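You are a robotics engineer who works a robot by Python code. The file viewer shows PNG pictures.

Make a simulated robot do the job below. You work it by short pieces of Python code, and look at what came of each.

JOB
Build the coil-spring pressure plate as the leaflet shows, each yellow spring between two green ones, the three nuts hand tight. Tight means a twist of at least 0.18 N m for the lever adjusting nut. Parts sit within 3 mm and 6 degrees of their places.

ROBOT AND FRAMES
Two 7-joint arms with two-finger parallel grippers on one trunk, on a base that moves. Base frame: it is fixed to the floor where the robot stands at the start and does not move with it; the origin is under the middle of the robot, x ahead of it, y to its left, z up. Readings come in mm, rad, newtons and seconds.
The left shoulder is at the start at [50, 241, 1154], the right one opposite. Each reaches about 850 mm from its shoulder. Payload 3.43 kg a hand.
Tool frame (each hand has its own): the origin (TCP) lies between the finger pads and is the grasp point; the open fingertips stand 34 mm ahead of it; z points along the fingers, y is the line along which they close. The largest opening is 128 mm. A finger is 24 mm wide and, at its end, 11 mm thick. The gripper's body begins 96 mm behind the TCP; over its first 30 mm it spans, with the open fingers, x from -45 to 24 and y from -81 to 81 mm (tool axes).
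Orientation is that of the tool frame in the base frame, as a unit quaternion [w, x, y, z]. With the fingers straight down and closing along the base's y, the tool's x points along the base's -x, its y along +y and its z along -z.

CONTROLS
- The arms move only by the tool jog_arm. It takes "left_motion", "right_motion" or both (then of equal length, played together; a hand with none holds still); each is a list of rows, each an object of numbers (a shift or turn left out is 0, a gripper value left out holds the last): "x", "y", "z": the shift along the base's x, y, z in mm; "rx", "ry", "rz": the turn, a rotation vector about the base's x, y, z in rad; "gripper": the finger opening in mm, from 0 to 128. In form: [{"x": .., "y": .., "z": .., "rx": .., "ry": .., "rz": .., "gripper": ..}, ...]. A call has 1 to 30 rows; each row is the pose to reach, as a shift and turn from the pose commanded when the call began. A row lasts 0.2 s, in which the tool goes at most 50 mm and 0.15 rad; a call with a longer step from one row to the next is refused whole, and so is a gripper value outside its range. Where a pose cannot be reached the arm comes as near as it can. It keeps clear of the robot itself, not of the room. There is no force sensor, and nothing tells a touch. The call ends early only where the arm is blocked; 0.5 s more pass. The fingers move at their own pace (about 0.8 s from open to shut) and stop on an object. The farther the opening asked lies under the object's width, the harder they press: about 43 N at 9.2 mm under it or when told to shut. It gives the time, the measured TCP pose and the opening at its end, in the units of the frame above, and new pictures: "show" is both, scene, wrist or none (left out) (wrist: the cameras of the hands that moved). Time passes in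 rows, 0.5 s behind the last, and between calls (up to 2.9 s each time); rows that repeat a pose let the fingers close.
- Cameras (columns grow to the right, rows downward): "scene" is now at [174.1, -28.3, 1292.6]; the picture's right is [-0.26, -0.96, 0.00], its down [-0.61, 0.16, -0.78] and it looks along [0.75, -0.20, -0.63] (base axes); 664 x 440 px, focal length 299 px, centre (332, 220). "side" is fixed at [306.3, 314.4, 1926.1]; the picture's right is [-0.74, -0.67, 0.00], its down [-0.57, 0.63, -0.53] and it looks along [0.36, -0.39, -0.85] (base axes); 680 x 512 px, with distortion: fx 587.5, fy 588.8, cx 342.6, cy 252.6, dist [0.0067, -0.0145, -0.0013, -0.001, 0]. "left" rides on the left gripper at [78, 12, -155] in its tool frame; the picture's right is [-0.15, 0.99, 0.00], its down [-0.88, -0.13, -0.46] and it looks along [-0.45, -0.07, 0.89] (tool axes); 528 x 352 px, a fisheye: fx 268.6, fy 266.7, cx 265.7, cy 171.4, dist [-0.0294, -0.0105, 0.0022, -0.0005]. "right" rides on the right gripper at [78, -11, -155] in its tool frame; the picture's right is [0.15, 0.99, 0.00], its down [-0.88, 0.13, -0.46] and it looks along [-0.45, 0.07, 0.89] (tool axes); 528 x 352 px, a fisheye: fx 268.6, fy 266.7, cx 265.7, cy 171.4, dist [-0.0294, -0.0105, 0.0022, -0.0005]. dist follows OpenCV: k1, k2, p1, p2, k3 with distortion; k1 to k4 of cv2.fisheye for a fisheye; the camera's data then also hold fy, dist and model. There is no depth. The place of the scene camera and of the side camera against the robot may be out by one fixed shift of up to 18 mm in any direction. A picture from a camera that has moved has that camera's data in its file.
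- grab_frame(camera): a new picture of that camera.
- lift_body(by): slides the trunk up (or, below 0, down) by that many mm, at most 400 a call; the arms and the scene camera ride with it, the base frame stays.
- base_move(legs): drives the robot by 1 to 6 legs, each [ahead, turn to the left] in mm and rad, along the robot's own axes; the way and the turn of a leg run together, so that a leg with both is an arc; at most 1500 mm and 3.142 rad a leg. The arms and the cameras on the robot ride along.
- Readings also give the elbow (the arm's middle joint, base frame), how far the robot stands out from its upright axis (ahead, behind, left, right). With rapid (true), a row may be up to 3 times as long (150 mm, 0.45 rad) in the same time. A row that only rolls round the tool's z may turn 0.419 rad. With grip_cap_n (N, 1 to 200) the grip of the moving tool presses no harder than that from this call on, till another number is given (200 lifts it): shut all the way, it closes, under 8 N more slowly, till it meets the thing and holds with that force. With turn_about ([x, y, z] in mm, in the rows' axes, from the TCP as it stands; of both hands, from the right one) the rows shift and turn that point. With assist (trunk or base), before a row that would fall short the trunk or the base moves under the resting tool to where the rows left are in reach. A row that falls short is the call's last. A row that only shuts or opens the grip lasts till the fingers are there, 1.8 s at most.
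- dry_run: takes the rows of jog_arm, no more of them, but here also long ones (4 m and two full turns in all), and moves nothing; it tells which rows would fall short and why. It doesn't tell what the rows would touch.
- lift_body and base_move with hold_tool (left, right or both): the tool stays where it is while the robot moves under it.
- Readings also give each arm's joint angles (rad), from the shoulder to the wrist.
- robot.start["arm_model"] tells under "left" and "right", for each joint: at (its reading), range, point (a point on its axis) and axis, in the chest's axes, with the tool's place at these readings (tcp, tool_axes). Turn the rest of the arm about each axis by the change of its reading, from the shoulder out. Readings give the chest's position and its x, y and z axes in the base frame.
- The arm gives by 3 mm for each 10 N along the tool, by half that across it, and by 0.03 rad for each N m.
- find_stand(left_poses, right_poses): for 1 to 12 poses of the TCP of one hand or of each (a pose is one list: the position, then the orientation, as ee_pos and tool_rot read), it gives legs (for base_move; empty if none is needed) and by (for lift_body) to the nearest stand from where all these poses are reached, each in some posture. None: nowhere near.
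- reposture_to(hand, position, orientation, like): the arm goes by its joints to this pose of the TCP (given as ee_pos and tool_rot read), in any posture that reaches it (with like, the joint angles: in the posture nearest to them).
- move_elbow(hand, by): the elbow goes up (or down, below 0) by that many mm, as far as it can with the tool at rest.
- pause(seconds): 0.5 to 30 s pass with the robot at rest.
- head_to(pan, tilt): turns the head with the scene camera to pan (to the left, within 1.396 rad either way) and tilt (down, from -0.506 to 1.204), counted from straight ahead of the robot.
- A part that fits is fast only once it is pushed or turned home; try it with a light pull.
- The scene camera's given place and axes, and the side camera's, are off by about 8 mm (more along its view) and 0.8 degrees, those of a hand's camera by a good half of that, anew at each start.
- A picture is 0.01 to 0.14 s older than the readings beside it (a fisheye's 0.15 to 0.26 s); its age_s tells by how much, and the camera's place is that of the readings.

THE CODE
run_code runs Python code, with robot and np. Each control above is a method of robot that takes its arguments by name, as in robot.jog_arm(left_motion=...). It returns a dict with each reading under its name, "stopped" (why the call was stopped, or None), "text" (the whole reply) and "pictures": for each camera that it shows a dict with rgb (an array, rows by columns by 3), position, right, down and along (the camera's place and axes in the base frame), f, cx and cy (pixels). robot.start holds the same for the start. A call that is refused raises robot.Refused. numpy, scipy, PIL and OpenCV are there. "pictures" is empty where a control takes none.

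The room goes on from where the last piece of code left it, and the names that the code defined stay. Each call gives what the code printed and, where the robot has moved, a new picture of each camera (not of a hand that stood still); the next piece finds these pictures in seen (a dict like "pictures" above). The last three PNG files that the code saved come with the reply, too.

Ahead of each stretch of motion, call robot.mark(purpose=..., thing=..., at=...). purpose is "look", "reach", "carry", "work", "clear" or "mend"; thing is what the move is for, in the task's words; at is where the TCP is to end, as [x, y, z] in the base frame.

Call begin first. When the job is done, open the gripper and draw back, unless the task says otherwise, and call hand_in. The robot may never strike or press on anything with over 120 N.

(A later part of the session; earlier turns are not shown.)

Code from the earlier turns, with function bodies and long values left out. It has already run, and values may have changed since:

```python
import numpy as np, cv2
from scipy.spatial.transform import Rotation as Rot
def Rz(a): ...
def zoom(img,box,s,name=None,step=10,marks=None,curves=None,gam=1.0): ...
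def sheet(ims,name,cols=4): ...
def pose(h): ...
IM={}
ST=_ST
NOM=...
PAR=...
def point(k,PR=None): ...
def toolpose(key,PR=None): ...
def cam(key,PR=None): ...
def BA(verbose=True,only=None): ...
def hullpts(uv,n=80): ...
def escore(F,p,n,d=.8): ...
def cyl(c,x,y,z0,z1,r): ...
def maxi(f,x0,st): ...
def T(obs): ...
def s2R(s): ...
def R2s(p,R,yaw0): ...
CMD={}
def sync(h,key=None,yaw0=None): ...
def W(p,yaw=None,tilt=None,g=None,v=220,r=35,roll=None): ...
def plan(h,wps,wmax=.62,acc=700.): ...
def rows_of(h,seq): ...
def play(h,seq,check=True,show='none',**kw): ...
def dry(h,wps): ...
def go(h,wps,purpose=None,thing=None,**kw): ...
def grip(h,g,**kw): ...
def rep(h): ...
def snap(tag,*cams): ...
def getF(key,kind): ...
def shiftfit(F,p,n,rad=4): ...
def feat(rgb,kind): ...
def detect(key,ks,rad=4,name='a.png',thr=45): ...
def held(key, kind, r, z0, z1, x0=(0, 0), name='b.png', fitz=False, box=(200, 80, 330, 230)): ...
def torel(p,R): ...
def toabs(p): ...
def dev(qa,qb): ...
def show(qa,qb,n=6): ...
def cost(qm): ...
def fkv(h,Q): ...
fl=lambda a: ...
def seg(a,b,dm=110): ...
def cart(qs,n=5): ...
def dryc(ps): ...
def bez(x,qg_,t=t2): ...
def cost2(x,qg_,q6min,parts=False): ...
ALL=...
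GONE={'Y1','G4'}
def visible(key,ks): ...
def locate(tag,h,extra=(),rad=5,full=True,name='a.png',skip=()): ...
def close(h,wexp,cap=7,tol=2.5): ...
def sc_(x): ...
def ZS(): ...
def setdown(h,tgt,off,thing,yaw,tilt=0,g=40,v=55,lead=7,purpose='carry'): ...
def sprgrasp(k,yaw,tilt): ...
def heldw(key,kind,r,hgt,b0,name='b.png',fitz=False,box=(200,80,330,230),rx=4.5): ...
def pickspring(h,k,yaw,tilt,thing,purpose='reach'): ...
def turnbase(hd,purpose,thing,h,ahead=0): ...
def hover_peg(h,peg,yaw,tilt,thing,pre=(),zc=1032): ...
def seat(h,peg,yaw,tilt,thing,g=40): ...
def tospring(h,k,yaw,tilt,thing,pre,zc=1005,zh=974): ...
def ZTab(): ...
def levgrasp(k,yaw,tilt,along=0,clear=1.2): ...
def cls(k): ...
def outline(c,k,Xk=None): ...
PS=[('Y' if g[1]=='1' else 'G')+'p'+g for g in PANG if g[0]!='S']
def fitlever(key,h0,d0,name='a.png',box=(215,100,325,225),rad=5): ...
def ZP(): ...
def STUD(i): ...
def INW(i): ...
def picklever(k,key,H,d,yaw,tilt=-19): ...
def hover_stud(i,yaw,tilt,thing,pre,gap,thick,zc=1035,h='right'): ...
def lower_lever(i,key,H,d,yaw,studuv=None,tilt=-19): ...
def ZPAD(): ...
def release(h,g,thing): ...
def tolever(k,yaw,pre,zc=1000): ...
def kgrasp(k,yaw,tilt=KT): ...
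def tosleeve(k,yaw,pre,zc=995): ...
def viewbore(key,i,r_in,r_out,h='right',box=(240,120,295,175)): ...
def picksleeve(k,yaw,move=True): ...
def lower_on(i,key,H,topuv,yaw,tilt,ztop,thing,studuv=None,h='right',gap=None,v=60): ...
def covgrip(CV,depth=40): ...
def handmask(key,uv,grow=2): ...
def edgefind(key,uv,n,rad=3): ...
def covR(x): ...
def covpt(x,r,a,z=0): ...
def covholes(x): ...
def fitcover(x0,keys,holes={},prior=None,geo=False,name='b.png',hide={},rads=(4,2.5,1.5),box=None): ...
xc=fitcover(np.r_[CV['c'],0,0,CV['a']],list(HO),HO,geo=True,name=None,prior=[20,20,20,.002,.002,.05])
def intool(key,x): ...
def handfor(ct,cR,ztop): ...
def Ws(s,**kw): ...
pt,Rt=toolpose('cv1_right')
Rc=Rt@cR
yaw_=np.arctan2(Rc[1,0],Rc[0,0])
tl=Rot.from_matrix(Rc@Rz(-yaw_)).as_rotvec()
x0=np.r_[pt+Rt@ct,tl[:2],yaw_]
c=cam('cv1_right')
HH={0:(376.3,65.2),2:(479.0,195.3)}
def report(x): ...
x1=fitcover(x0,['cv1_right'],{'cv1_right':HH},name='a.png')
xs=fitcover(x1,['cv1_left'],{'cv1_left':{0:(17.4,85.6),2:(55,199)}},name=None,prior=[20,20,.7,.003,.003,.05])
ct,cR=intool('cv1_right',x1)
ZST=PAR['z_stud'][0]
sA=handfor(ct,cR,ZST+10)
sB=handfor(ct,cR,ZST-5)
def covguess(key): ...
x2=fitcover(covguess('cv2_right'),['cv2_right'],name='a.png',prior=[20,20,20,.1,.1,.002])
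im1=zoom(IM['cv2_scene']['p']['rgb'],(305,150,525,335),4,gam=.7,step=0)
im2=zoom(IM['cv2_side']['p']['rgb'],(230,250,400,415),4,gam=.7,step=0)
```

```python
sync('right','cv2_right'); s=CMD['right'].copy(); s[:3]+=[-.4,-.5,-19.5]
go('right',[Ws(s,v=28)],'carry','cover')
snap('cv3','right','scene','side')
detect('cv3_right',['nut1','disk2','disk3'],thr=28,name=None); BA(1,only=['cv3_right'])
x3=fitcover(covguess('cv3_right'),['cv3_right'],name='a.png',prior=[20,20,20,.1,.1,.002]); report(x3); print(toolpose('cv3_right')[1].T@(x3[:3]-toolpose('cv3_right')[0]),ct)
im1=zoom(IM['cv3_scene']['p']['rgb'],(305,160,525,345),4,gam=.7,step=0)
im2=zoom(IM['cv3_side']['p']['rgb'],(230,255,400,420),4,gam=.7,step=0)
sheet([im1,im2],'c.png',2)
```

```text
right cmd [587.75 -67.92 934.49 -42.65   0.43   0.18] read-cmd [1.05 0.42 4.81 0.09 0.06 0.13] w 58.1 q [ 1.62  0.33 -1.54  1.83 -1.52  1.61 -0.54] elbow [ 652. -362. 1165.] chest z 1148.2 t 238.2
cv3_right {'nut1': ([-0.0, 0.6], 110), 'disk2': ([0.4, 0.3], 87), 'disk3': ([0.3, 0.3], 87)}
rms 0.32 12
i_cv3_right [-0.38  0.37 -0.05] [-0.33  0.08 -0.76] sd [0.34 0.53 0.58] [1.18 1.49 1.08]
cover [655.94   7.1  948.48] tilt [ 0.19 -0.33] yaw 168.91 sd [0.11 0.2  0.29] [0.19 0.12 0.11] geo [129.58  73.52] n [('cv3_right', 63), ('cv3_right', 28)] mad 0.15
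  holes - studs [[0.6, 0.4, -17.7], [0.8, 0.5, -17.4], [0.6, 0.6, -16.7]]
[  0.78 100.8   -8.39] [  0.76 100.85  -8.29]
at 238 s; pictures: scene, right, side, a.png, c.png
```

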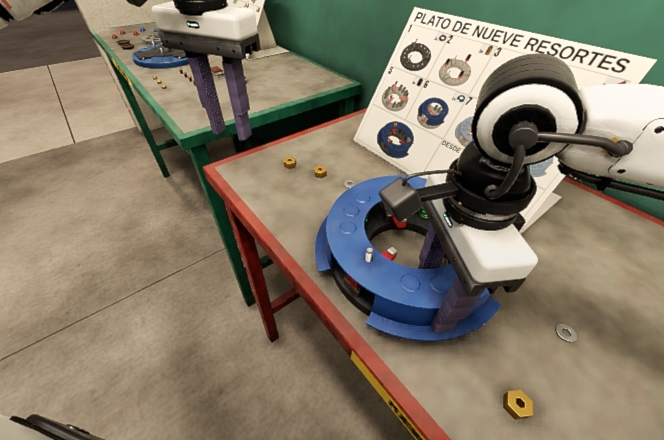

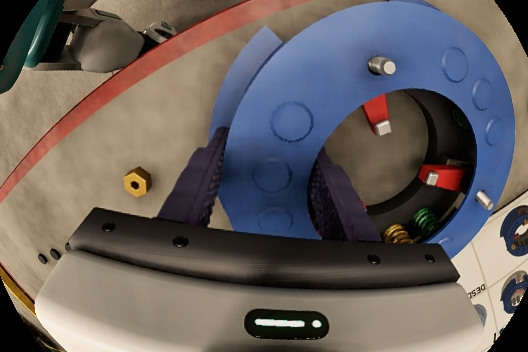

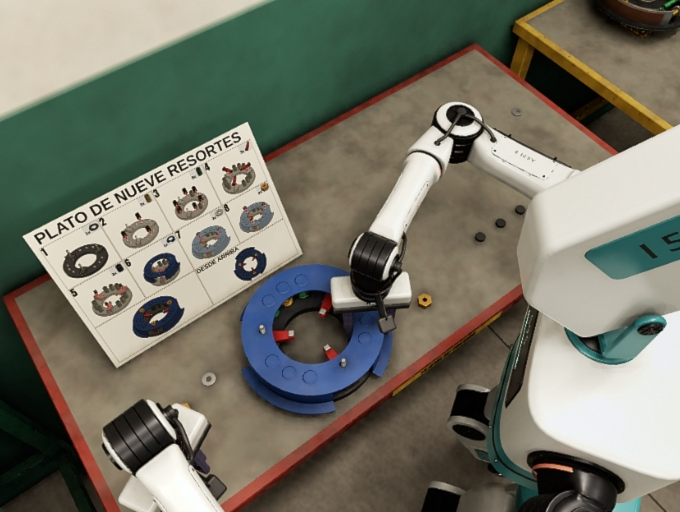

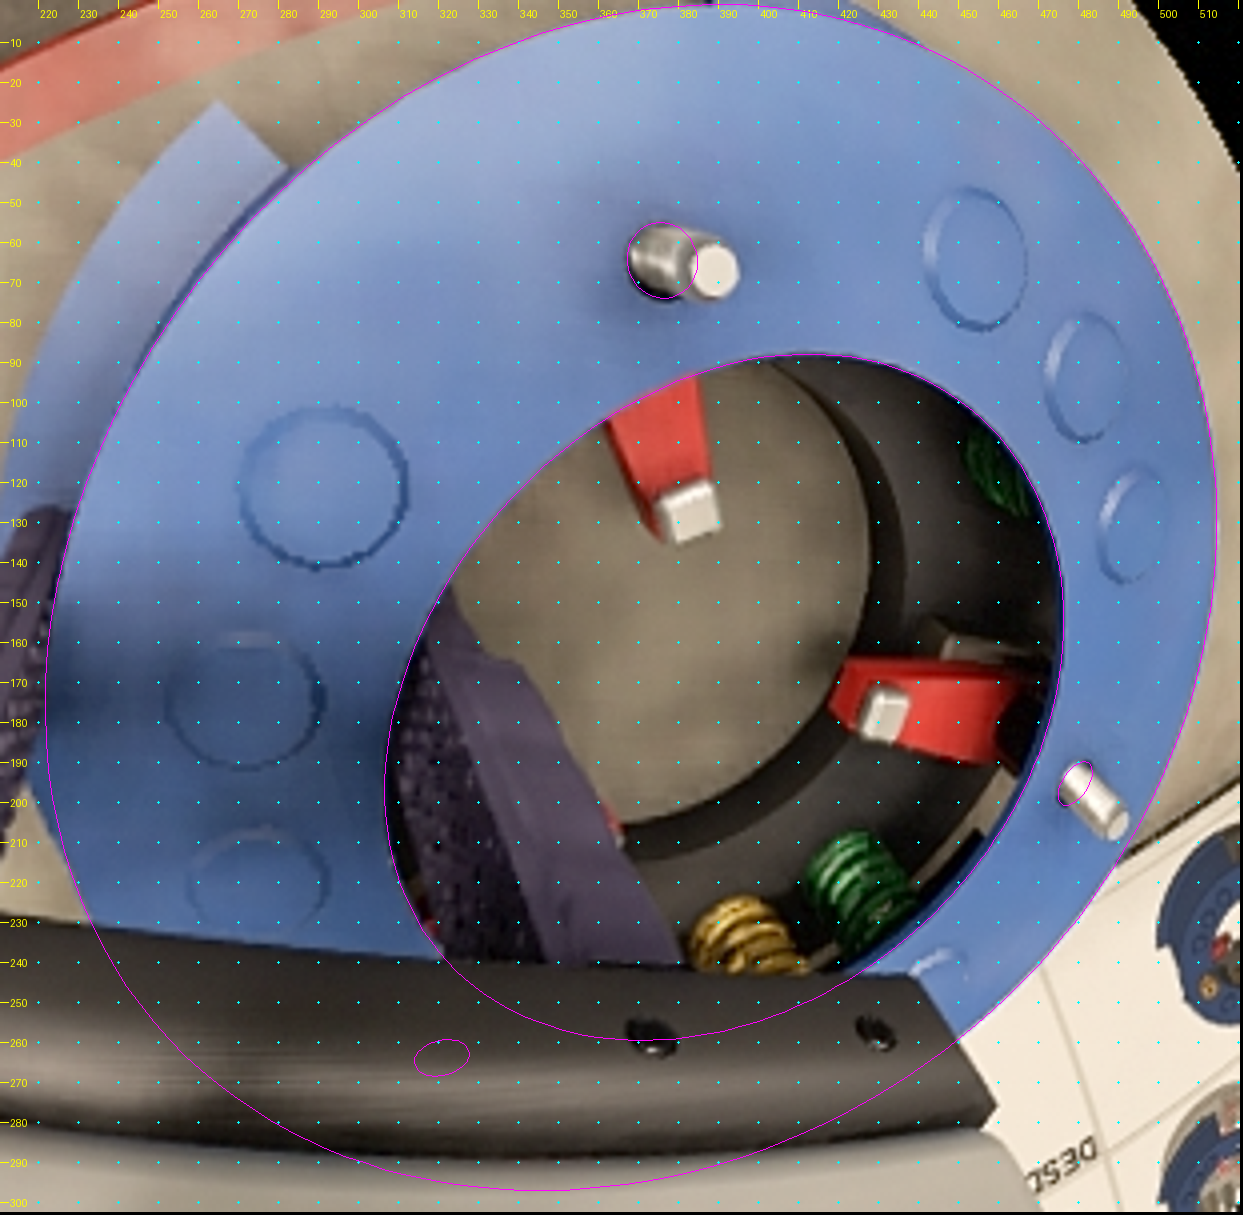

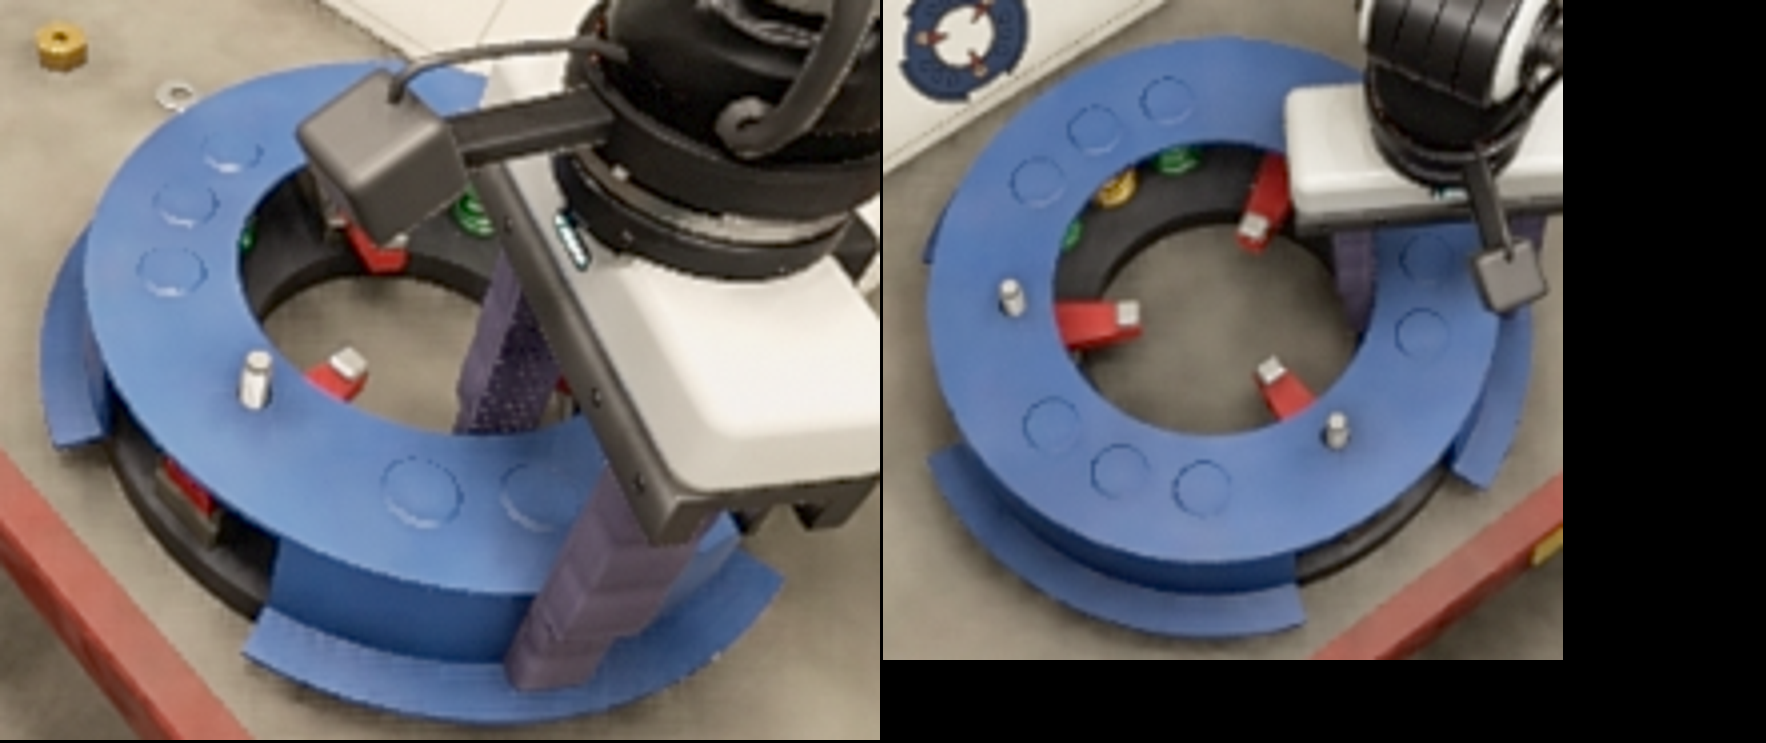

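```python
IM['cv3_right']['obs'].update(S0=(388.9,66.9),S2=(489.6,204.9))
BA(1,only=['cv3_right']); c=cam('cv3_right'); print([c.proj(STUD(i)) for i in(0,2)])
x3=fitcover(covguess('cv3_right'),['cv3_right'],name=None,prior=[20,20,20,.1,.1,.002]); report(x3)
xs=fitcover(x3,['cv3_side'],name=None,hide={'cv3_side':[[(326,250),(420,250),(420,338),(338,338),(326,312)]]},prior=[.5,.5,10,.003,.003,.002]); report(xs)
detect('cv3_scene',['nut1','nut2','nut3','washA'],name=None,thr=30); IM['cv3_scene']['obs']['S0']=(368.9,250.3); BA(1,only=['cv3_scene']); print(cam('cv3_scene').proj(STUD(0)))
xs=fitcover(x3,['cv3_scene'],name=None,hide={'cv3_scene':[[(375,150),(560,150),(560,330),(430,330),(410,250),(378,225)]]},prior=[.5,.5,10,.003,.003,.002]); report(xs)
c=cam('a_scene'); A=np.radians(np.arange(-30,30,2.))
im1=zoom(IM['a_scene']['p']['rgb'],(590,295,664,345),10,gam=.7,curves=[c.proj(covpt(xc,129.6,A,z)) for z in(0,-6)])
im2=zoom(IM['cv3_right']['p']['rgb'],(465,180,505,220),14,gam=.7,step=5)
im3=zoom(IM['cv3_scene']['p']['rgb'],(325,240,395,320),9,gam=.55,step=5)
im4=zoom(IM['cv3_right']['p']['rgb'],(375,190,470,250),8,gam=.55,step=0)
sheet([im1,im2,im3,im4],'a.png',2)
```

```text
rms 0.48 16
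i_cv3_right [-0.27 -0.23 -0.43] [-0.31 -0.22 -1.19] sd [0.16 0.16 0.26] [0.95 1.34 0.71]
[array([388.88,  66.79]), array([489.44, 205.13])]
cover [656.07   6.47 948.13] tilt [ 0.19 -0.34] yaw 168.88 sd [0.11 0.2  0.29] [0.19 0.12 0.11] geo [129.58  73.52] n [('cv3_right', 63), ('cv3_right', 28)] mad 0.15
  holes - studs [[0.8, -0.2, -18.1], [0.9, -0.1, -17.7], [0.8, -0.0, -17.0]]
cover [655.69   7.19 947.49] tilt [ 0.16 -0.51] yaw 168.88 sd [0.93 0.62 2.54] [0.17 0.45 0.11] geo [129.58  73.52] n [('cv3_side', 49), ('cv3_side', 58)] mad 0.16
  holes - studs [[0.4, 0.5, -19.0], [0.5, 0.6, -18.2], [0.4, 0.7, -17.5]]
cv3_scene {'nut1': ([-0.5, -0.4], 104), 'nut2': ([-0.2, -0.2], 74), 'nut3': ([-0.1, -0.2], 79), 'washA': ([-0.5, -0.5], 45)}
rms 0.75 16
i_cv3_scene [ 0.26 -0.38  0.23] [-0.17  0.61 -0.5 ] sd [0.47 0.5  0.51] [0.91 1.1  0.85]
[369.34 249.63]
cover [655.93   6.7  947.83] tilt [ 0.15 -0.3 ] yaw 168.88 sd [0.47 0.39 0.65] [0.16 0.18 0.11] geo [129.58  73.52] n [('cv3_scene', 26), ('cv3_scene', 35)] mad 0.12
  holes - studs [[0.6, 0.0, -18.4], [0.8, 0.1, -18.0], [0.6, 0.2, -17.4]]
at 238 s; pictures: a.png
```

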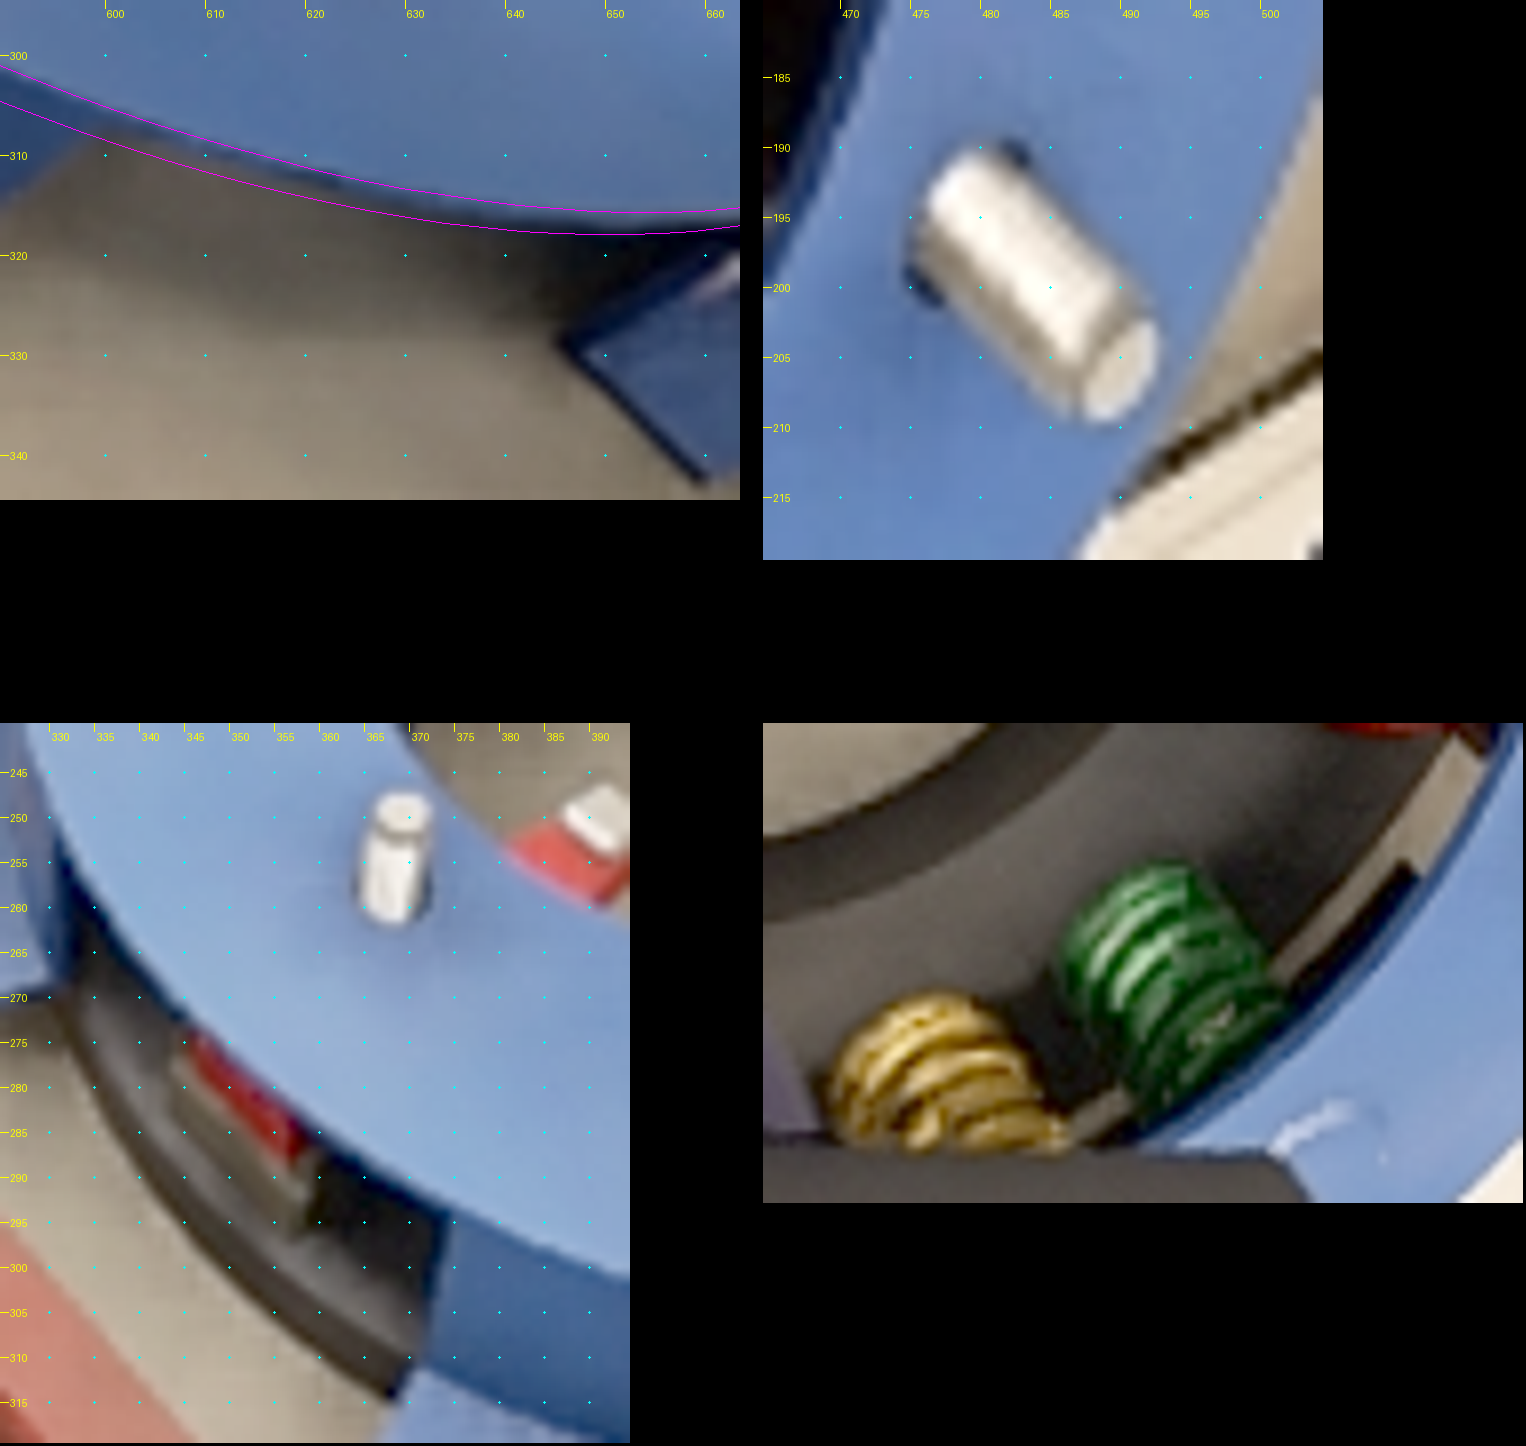

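```python
BA(0)
for k in PS:
    keys=[q for q,e in IM.items() if k in e['obs'] and e['cam'] in NOM and not q.startswith('cv')]
    cs=[(cam(q),getF(q,k[0])) for q in keys]; r=13.6 if k[0]=='G' else 14.1
    x,s=maxi(lambda x:np.mean([escore(F,*hullpts(cyl(c,x[0],x[1],x[2],x[3],r))) for c,F in cs]),np.r_[point(k)[:2],897,941.5],[1,1,2,2])
    print(k,len(keys),(x[:2]-point(k[2:])[:2]).round(1),(x[2:]-ZTab()).round(1),round(s))
for k in('G2','G','G3','G5','G4','Y2'):
    keys=[q for q,e in IM.items() if k in e['obs'] and e['cam'] in NOM]
    cs=[(cam(q),getF(q,k[0])) for q in keys]; r=13.6 if k[0]=='G' else 14.1
    x,s=maxi(lambda x:np.mean([escore(F,*hullpts(cyl(c,x[0],x[1],x[2],x[3],r))) for c,F in cs]),np.r_[point(k)[:2],879,923.5],[1,1,2,2]); print(k,len(keys),(x[2:]-ZTab()).round(1))
print({k:round(v[0]-ZTab(),1) for k,v in PAR.items() if k[:2]=='z_'})
def rot180(key,box,s): return zoom(IM[key]['p']['rgb'],box,s,step=0,gam=.8)
sheet([rot180('g4g_left',(80,150,200,260),6).rotate(180),rot180('B2p_right',(440,0,528,140),5).rotate(90,expand=True),rot180('B1p_right',(405,20,520,260),4).rotate(90,expand=True),rot180('g4h_left',(40,180,140,260),7).rotate(180)],'a.png',2)
```

```text
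GpA0 9 [0.4 0.1] [22.1 62.1] 85
YpA1 7 [-0.5  1. ] [21.9 65.2] 55
GpA2 4 [-0.6 -0.3] [23.4 61.3] 88
GpB0 4 [-1.8 -0.2] [26.7 68.7] 92
YpB1 7 [-1.6  0.4] [18.3 63.3] 47
GpB2 5 [-0.7 -0.6] [17.9 61.8] 83
GpC0 8 [-1.   0.6] [18.7 62.6] 88
YpC1 10 [-0.7 -0.1] [19.2 63.1] 50
GpC2 5 [-0.3  0.4] [19.2 62. ] 80
G2 6 [ 1.4 43.6]
G 8 [ 2.3 44.4]
G3 4 [ 1.1 43.9]
G5 4 [ 0.7 43.4]
G4 3 [ 3.1 44.5]
Y2 8 [ 0.4 45.3]
{'z_blk': 20.0, 'z_dis': 4.8, 'z_hol': 48.8, 'z_lev': 9.1, 'z_nut': 12.8, 'z_peg': 28.9, 'z_spr': 44.8, 'z_stud': 86.9, 'z_was': 1.4, 'z_psp': 62.8}
at 238 s; pictures: a.png
```

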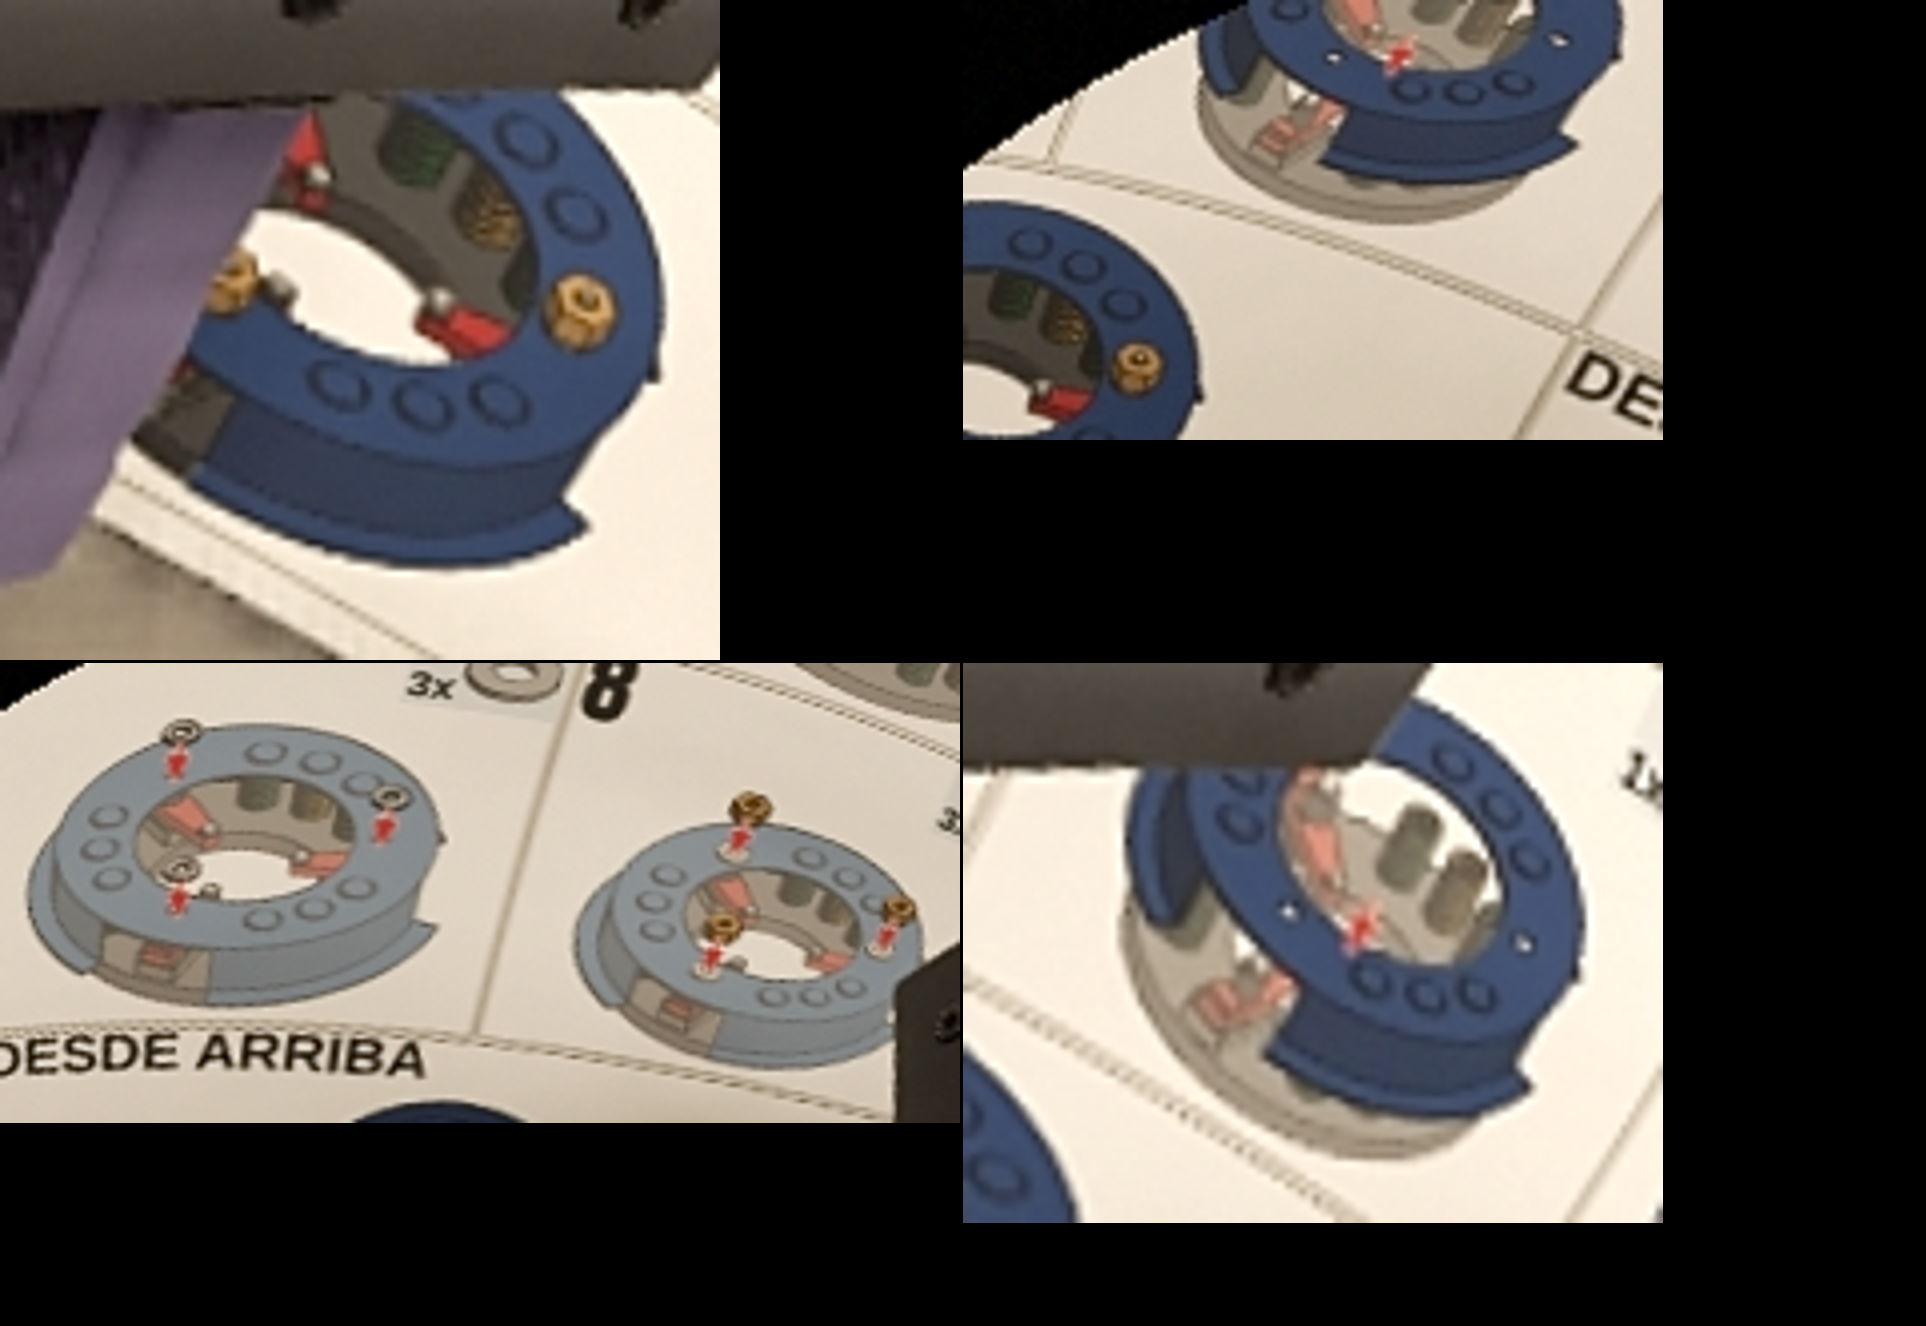

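```python
robot.mark(purpose='clear',thing='cover',at=fl(CMD['right'][:3]+[0,0,3]))
s=CMD['right'].copy(); s[2]+=3; play('right',[(s,72),(s,72),(s,72)],check=False); print(ST['right_width'])
wa=point('washA'); p=CMD['right'][:3].copy()
go('right',[W([p[0],p[1],1015],v=130,r=20),W([wa[0],wa[1],1005],-60,0,g=38,r=30),W([wa[0],wa[1],ZTab()+34.2+22],v=120)],'reach','washer')
key='wah_right'; snap('wah','right'); detect(key,sorted(set(visible(key,ALL)+['washA'])),thr=25); BA(0); sync('right',key)
snap('cv4','scene','side','left')
detect('cv4_scene',['nut2','nut3'],name=None,thr=30); 
xs=fitcover(x3,['cv4_side'],name=None,prior=[.5,.5,10,.01,.01,.002]); report(xs)
zoom(IM[key]['p']['rgb'],(225,100,315,190),8,'b.png',gam=.8,marks=cam(key).proj(point('washA')))
zoom(IM['cv4_scene']['p']['rgb'],(305,160,525,345),5,'c.png',gam=.7,step=10)
```

```text
71.9
right cmd [ 685.52 -224.24  935.11  -60.      0.      0.  ] read-cmd [-0.42 -0.76  0.59 -0.16  0.06 -0.1 ] w 37.7 q [ 1.59  0.86 -1.51  1.93 -1.54  1.64 -0.66] elbow [ 621. -520. 1152.] chest z 1147.8 t 242.0
wah_right {'disk1': ([0.8, 0.2], 67), 'disk3': ([0.6, 0.1], 62), 'nut1': ([1.6, 0.8], 125), 'washA': ([1.2, 0.9], 57)}
cv4_scene {'nut2': ([-0.1, -0.1], 76), 'nut3': ([-0.1, 0.2], 76)}
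cover [654.76   8.44 949.61] tilt [ 0.03 -0.2 ] yaw 168.88 sd [0.55 0.47 1.52] [0.29 0.3  0.11] geo [129.58  73.52] n [('cv4_side', 85), ('cv4_side', 65)] mad 0.12
  holes - studs [[-0.5, 1.7, -16.6], [-0.4, 1.8, -16.2], [-0.6, 1.8, -16.0]]
at 242 s; pictures: scene, right, side, a.png, b.png, c.png
```

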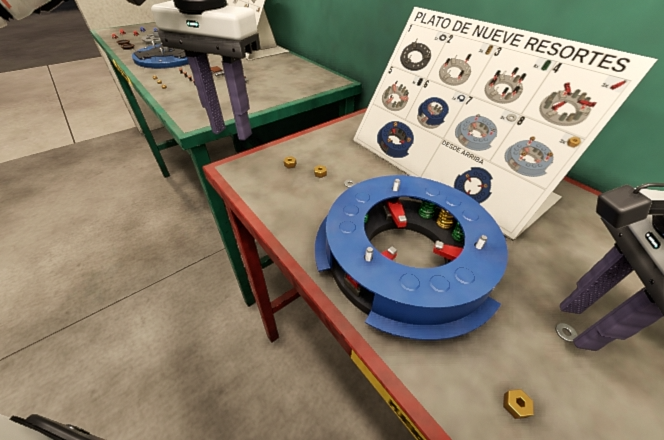

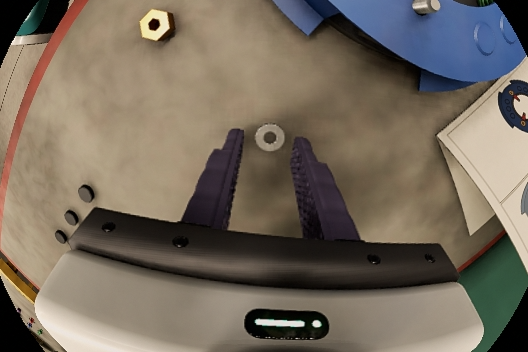

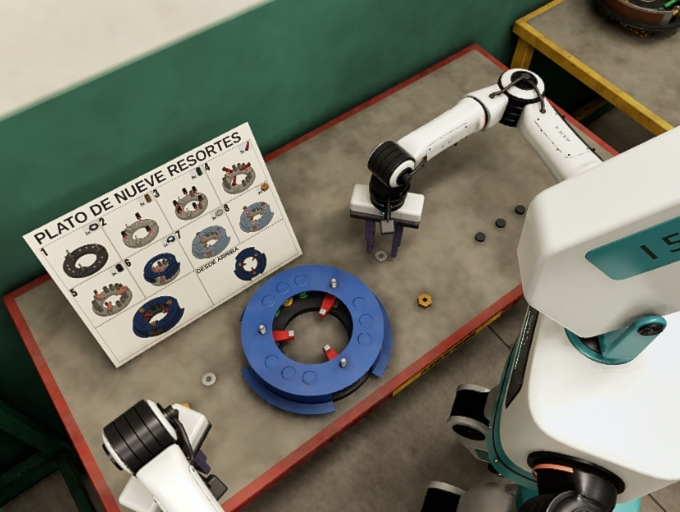

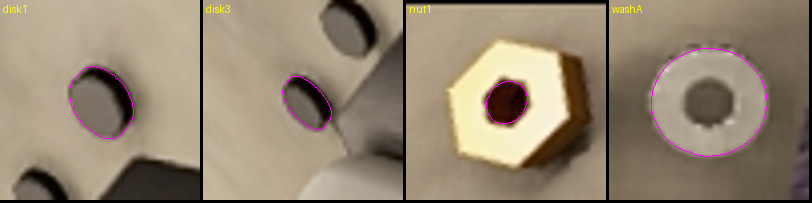

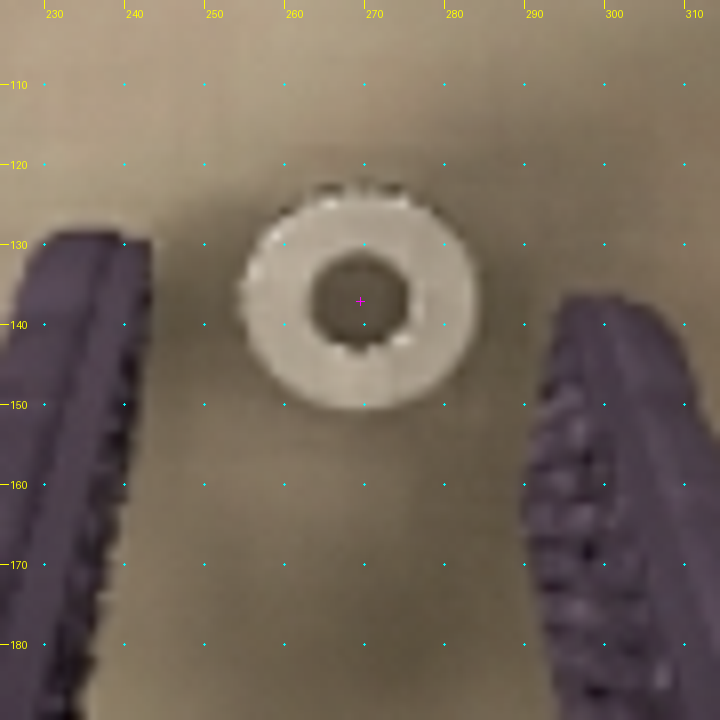

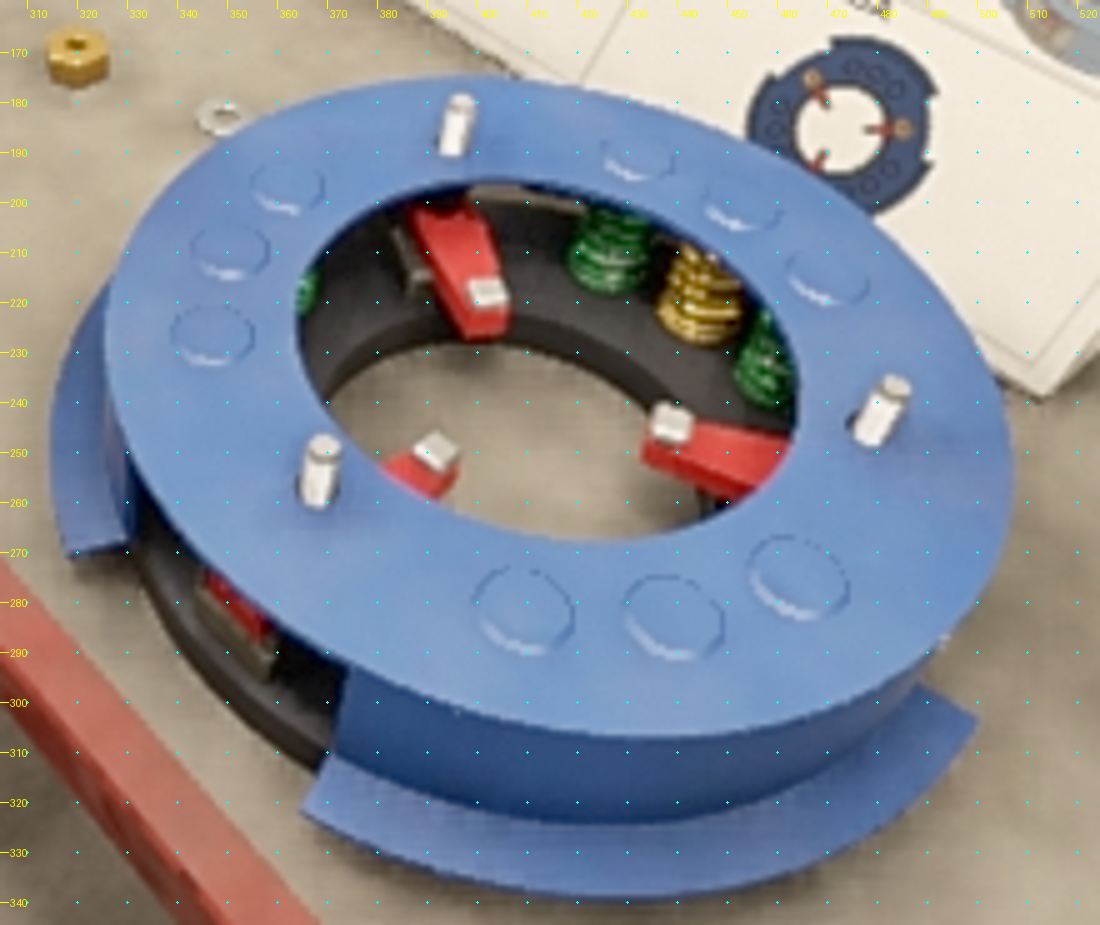

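```python
import inspect
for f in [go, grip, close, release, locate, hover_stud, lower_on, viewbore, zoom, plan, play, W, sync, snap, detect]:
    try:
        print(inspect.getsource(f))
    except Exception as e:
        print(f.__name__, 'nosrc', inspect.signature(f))
print(CMD); print(pose('right')); print(pose('left'))
print(GONE, PS, ALL)
print(PAR.keys())
```

```text
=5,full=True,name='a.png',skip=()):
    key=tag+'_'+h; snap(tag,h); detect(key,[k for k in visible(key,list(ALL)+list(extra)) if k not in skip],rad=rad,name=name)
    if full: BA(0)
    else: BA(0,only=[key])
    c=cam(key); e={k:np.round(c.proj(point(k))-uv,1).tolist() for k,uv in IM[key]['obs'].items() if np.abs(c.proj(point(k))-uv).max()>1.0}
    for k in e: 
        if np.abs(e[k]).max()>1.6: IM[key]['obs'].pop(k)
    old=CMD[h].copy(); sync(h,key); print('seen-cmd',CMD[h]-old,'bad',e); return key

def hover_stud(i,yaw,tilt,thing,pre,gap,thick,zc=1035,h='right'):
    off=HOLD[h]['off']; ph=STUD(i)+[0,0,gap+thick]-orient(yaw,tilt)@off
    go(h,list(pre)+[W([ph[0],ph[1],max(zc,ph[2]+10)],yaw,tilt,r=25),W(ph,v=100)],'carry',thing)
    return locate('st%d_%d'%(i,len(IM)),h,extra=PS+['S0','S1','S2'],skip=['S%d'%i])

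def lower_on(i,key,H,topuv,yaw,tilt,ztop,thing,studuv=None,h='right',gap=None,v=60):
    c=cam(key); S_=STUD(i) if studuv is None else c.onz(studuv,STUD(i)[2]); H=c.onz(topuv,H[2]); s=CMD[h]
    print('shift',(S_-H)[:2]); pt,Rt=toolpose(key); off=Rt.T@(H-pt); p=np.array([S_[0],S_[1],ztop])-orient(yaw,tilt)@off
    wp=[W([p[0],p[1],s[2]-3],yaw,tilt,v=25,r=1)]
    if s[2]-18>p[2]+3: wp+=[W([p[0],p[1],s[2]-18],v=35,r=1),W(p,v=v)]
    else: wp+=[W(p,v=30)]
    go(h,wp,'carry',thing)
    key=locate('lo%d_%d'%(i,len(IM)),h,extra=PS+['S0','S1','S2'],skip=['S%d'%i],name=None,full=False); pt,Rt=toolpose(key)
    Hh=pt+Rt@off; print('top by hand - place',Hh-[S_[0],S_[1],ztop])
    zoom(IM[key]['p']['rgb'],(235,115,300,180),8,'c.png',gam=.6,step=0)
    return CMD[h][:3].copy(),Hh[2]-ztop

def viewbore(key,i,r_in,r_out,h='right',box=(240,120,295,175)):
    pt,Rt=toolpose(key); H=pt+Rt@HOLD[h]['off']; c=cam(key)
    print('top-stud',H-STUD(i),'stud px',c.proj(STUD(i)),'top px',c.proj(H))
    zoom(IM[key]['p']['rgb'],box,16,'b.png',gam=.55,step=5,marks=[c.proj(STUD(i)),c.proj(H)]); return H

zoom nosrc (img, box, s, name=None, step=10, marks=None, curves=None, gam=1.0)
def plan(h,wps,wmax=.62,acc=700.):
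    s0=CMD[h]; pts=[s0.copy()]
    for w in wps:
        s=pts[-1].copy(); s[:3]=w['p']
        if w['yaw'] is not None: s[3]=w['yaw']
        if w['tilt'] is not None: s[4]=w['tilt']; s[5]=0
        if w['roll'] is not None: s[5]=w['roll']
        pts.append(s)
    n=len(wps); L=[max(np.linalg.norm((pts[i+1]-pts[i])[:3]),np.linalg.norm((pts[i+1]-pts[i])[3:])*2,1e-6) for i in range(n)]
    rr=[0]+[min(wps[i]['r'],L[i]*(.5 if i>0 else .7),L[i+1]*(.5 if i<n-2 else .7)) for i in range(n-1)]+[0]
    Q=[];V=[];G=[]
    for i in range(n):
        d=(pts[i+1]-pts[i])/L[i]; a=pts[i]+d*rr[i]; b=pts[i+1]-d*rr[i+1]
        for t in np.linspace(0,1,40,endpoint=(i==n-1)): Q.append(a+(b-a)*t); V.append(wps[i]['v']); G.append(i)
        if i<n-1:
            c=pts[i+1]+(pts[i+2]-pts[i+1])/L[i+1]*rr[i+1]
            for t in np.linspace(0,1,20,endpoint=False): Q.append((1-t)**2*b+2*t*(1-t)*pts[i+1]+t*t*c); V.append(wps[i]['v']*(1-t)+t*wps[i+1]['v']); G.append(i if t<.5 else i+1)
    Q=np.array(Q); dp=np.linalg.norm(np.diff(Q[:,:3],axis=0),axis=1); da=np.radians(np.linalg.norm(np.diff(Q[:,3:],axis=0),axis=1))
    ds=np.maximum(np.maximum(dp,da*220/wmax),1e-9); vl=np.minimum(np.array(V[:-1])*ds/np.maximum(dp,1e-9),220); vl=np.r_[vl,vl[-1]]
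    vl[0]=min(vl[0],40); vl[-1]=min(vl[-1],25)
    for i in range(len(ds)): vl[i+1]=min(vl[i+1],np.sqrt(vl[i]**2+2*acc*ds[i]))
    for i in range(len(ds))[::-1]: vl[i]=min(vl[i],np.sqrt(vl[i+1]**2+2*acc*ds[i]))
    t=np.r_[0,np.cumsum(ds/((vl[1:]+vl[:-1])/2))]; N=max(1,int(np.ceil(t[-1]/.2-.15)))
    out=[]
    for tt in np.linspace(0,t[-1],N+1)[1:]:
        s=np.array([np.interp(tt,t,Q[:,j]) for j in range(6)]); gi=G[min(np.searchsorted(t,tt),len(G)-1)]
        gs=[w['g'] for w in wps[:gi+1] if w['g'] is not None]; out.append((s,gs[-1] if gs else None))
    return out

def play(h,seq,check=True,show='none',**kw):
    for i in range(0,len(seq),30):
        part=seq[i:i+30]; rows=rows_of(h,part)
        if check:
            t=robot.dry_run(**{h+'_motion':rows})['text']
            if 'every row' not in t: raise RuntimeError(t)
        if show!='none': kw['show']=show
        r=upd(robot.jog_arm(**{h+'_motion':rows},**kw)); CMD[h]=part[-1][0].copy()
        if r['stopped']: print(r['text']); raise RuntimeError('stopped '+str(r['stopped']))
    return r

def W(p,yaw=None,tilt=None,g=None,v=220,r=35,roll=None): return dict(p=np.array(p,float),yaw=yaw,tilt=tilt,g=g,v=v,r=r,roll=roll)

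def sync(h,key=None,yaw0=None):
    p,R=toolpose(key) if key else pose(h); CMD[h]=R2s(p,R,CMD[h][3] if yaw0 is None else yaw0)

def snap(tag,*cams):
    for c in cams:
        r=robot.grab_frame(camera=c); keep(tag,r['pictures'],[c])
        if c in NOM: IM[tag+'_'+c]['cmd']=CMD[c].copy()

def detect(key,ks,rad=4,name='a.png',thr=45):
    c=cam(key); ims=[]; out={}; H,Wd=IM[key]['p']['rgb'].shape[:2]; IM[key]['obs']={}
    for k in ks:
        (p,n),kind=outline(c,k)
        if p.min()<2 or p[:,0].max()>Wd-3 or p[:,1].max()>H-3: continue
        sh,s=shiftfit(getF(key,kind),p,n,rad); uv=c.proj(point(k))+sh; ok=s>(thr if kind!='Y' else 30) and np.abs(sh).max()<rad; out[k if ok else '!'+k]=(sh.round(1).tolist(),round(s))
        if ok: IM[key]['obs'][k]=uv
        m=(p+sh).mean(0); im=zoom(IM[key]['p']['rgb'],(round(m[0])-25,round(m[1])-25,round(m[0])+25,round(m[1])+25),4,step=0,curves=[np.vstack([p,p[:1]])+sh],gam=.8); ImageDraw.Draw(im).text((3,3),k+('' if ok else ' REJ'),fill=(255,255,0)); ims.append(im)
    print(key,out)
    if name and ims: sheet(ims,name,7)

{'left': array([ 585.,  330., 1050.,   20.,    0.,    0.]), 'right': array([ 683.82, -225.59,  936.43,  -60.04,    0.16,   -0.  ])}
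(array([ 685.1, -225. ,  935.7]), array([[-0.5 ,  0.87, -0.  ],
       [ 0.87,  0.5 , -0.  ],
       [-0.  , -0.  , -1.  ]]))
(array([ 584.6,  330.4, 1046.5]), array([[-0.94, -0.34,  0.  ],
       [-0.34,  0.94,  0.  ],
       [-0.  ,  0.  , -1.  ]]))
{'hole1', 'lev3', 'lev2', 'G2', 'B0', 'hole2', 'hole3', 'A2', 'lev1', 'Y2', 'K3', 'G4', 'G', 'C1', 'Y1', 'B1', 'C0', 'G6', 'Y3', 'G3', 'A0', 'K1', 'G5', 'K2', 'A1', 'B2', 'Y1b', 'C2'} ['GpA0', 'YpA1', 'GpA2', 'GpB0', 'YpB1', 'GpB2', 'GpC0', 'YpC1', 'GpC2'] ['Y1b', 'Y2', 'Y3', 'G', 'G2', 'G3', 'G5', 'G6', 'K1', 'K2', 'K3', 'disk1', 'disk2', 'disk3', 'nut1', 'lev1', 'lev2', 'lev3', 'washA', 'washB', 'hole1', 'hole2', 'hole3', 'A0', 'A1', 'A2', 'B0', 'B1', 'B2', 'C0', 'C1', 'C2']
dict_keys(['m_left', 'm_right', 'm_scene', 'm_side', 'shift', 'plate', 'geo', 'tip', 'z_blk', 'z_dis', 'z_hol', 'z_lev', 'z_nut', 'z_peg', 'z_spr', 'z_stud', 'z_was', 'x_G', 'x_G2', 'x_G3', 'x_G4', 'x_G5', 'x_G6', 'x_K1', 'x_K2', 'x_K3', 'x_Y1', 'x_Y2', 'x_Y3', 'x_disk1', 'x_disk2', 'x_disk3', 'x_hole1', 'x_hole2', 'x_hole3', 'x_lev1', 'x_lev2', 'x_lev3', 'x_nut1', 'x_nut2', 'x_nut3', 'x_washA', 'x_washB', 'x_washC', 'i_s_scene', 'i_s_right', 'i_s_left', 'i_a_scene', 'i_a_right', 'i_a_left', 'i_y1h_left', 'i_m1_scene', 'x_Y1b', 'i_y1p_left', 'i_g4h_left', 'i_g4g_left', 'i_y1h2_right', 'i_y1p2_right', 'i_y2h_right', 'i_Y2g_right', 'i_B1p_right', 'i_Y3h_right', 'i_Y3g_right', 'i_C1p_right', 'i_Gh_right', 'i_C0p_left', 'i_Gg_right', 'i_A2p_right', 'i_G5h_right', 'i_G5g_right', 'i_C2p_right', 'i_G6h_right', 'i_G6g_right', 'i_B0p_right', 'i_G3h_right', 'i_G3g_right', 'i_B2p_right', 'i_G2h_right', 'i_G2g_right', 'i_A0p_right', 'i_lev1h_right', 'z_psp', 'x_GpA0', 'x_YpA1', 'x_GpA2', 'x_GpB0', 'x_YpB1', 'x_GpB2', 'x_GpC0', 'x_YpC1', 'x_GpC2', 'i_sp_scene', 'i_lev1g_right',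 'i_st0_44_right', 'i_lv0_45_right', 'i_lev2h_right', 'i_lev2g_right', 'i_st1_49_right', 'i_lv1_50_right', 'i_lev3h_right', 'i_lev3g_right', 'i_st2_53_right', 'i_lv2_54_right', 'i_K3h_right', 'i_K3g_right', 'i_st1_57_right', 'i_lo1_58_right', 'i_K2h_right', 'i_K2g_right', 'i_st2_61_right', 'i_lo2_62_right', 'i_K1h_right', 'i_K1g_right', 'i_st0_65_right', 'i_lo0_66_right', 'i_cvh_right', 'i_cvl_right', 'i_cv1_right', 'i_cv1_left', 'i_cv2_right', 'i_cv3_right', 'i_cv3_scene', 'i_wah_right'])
at 242 s; pictures: none, as the robot has not moved
```

```python
snap('n0','right','scene','side')
from PIL import Image
Image.fromarray(IM['n0_right']['p']['rgb']).resize((1056,704),Image.LANCZOS).save('a.png')
Image.fromarray(IM['n0_scene']['p']['rgb']).resize((1328,880),Image.LANCZOS).save('b.png')
Image.fromarray(IM['n0_side']['p']['rgb']).resize((1360,1024),Image.LANCZOS).save('c.png')
```

```text
at 242 s; pictures: a.png, b.png, c.png
```

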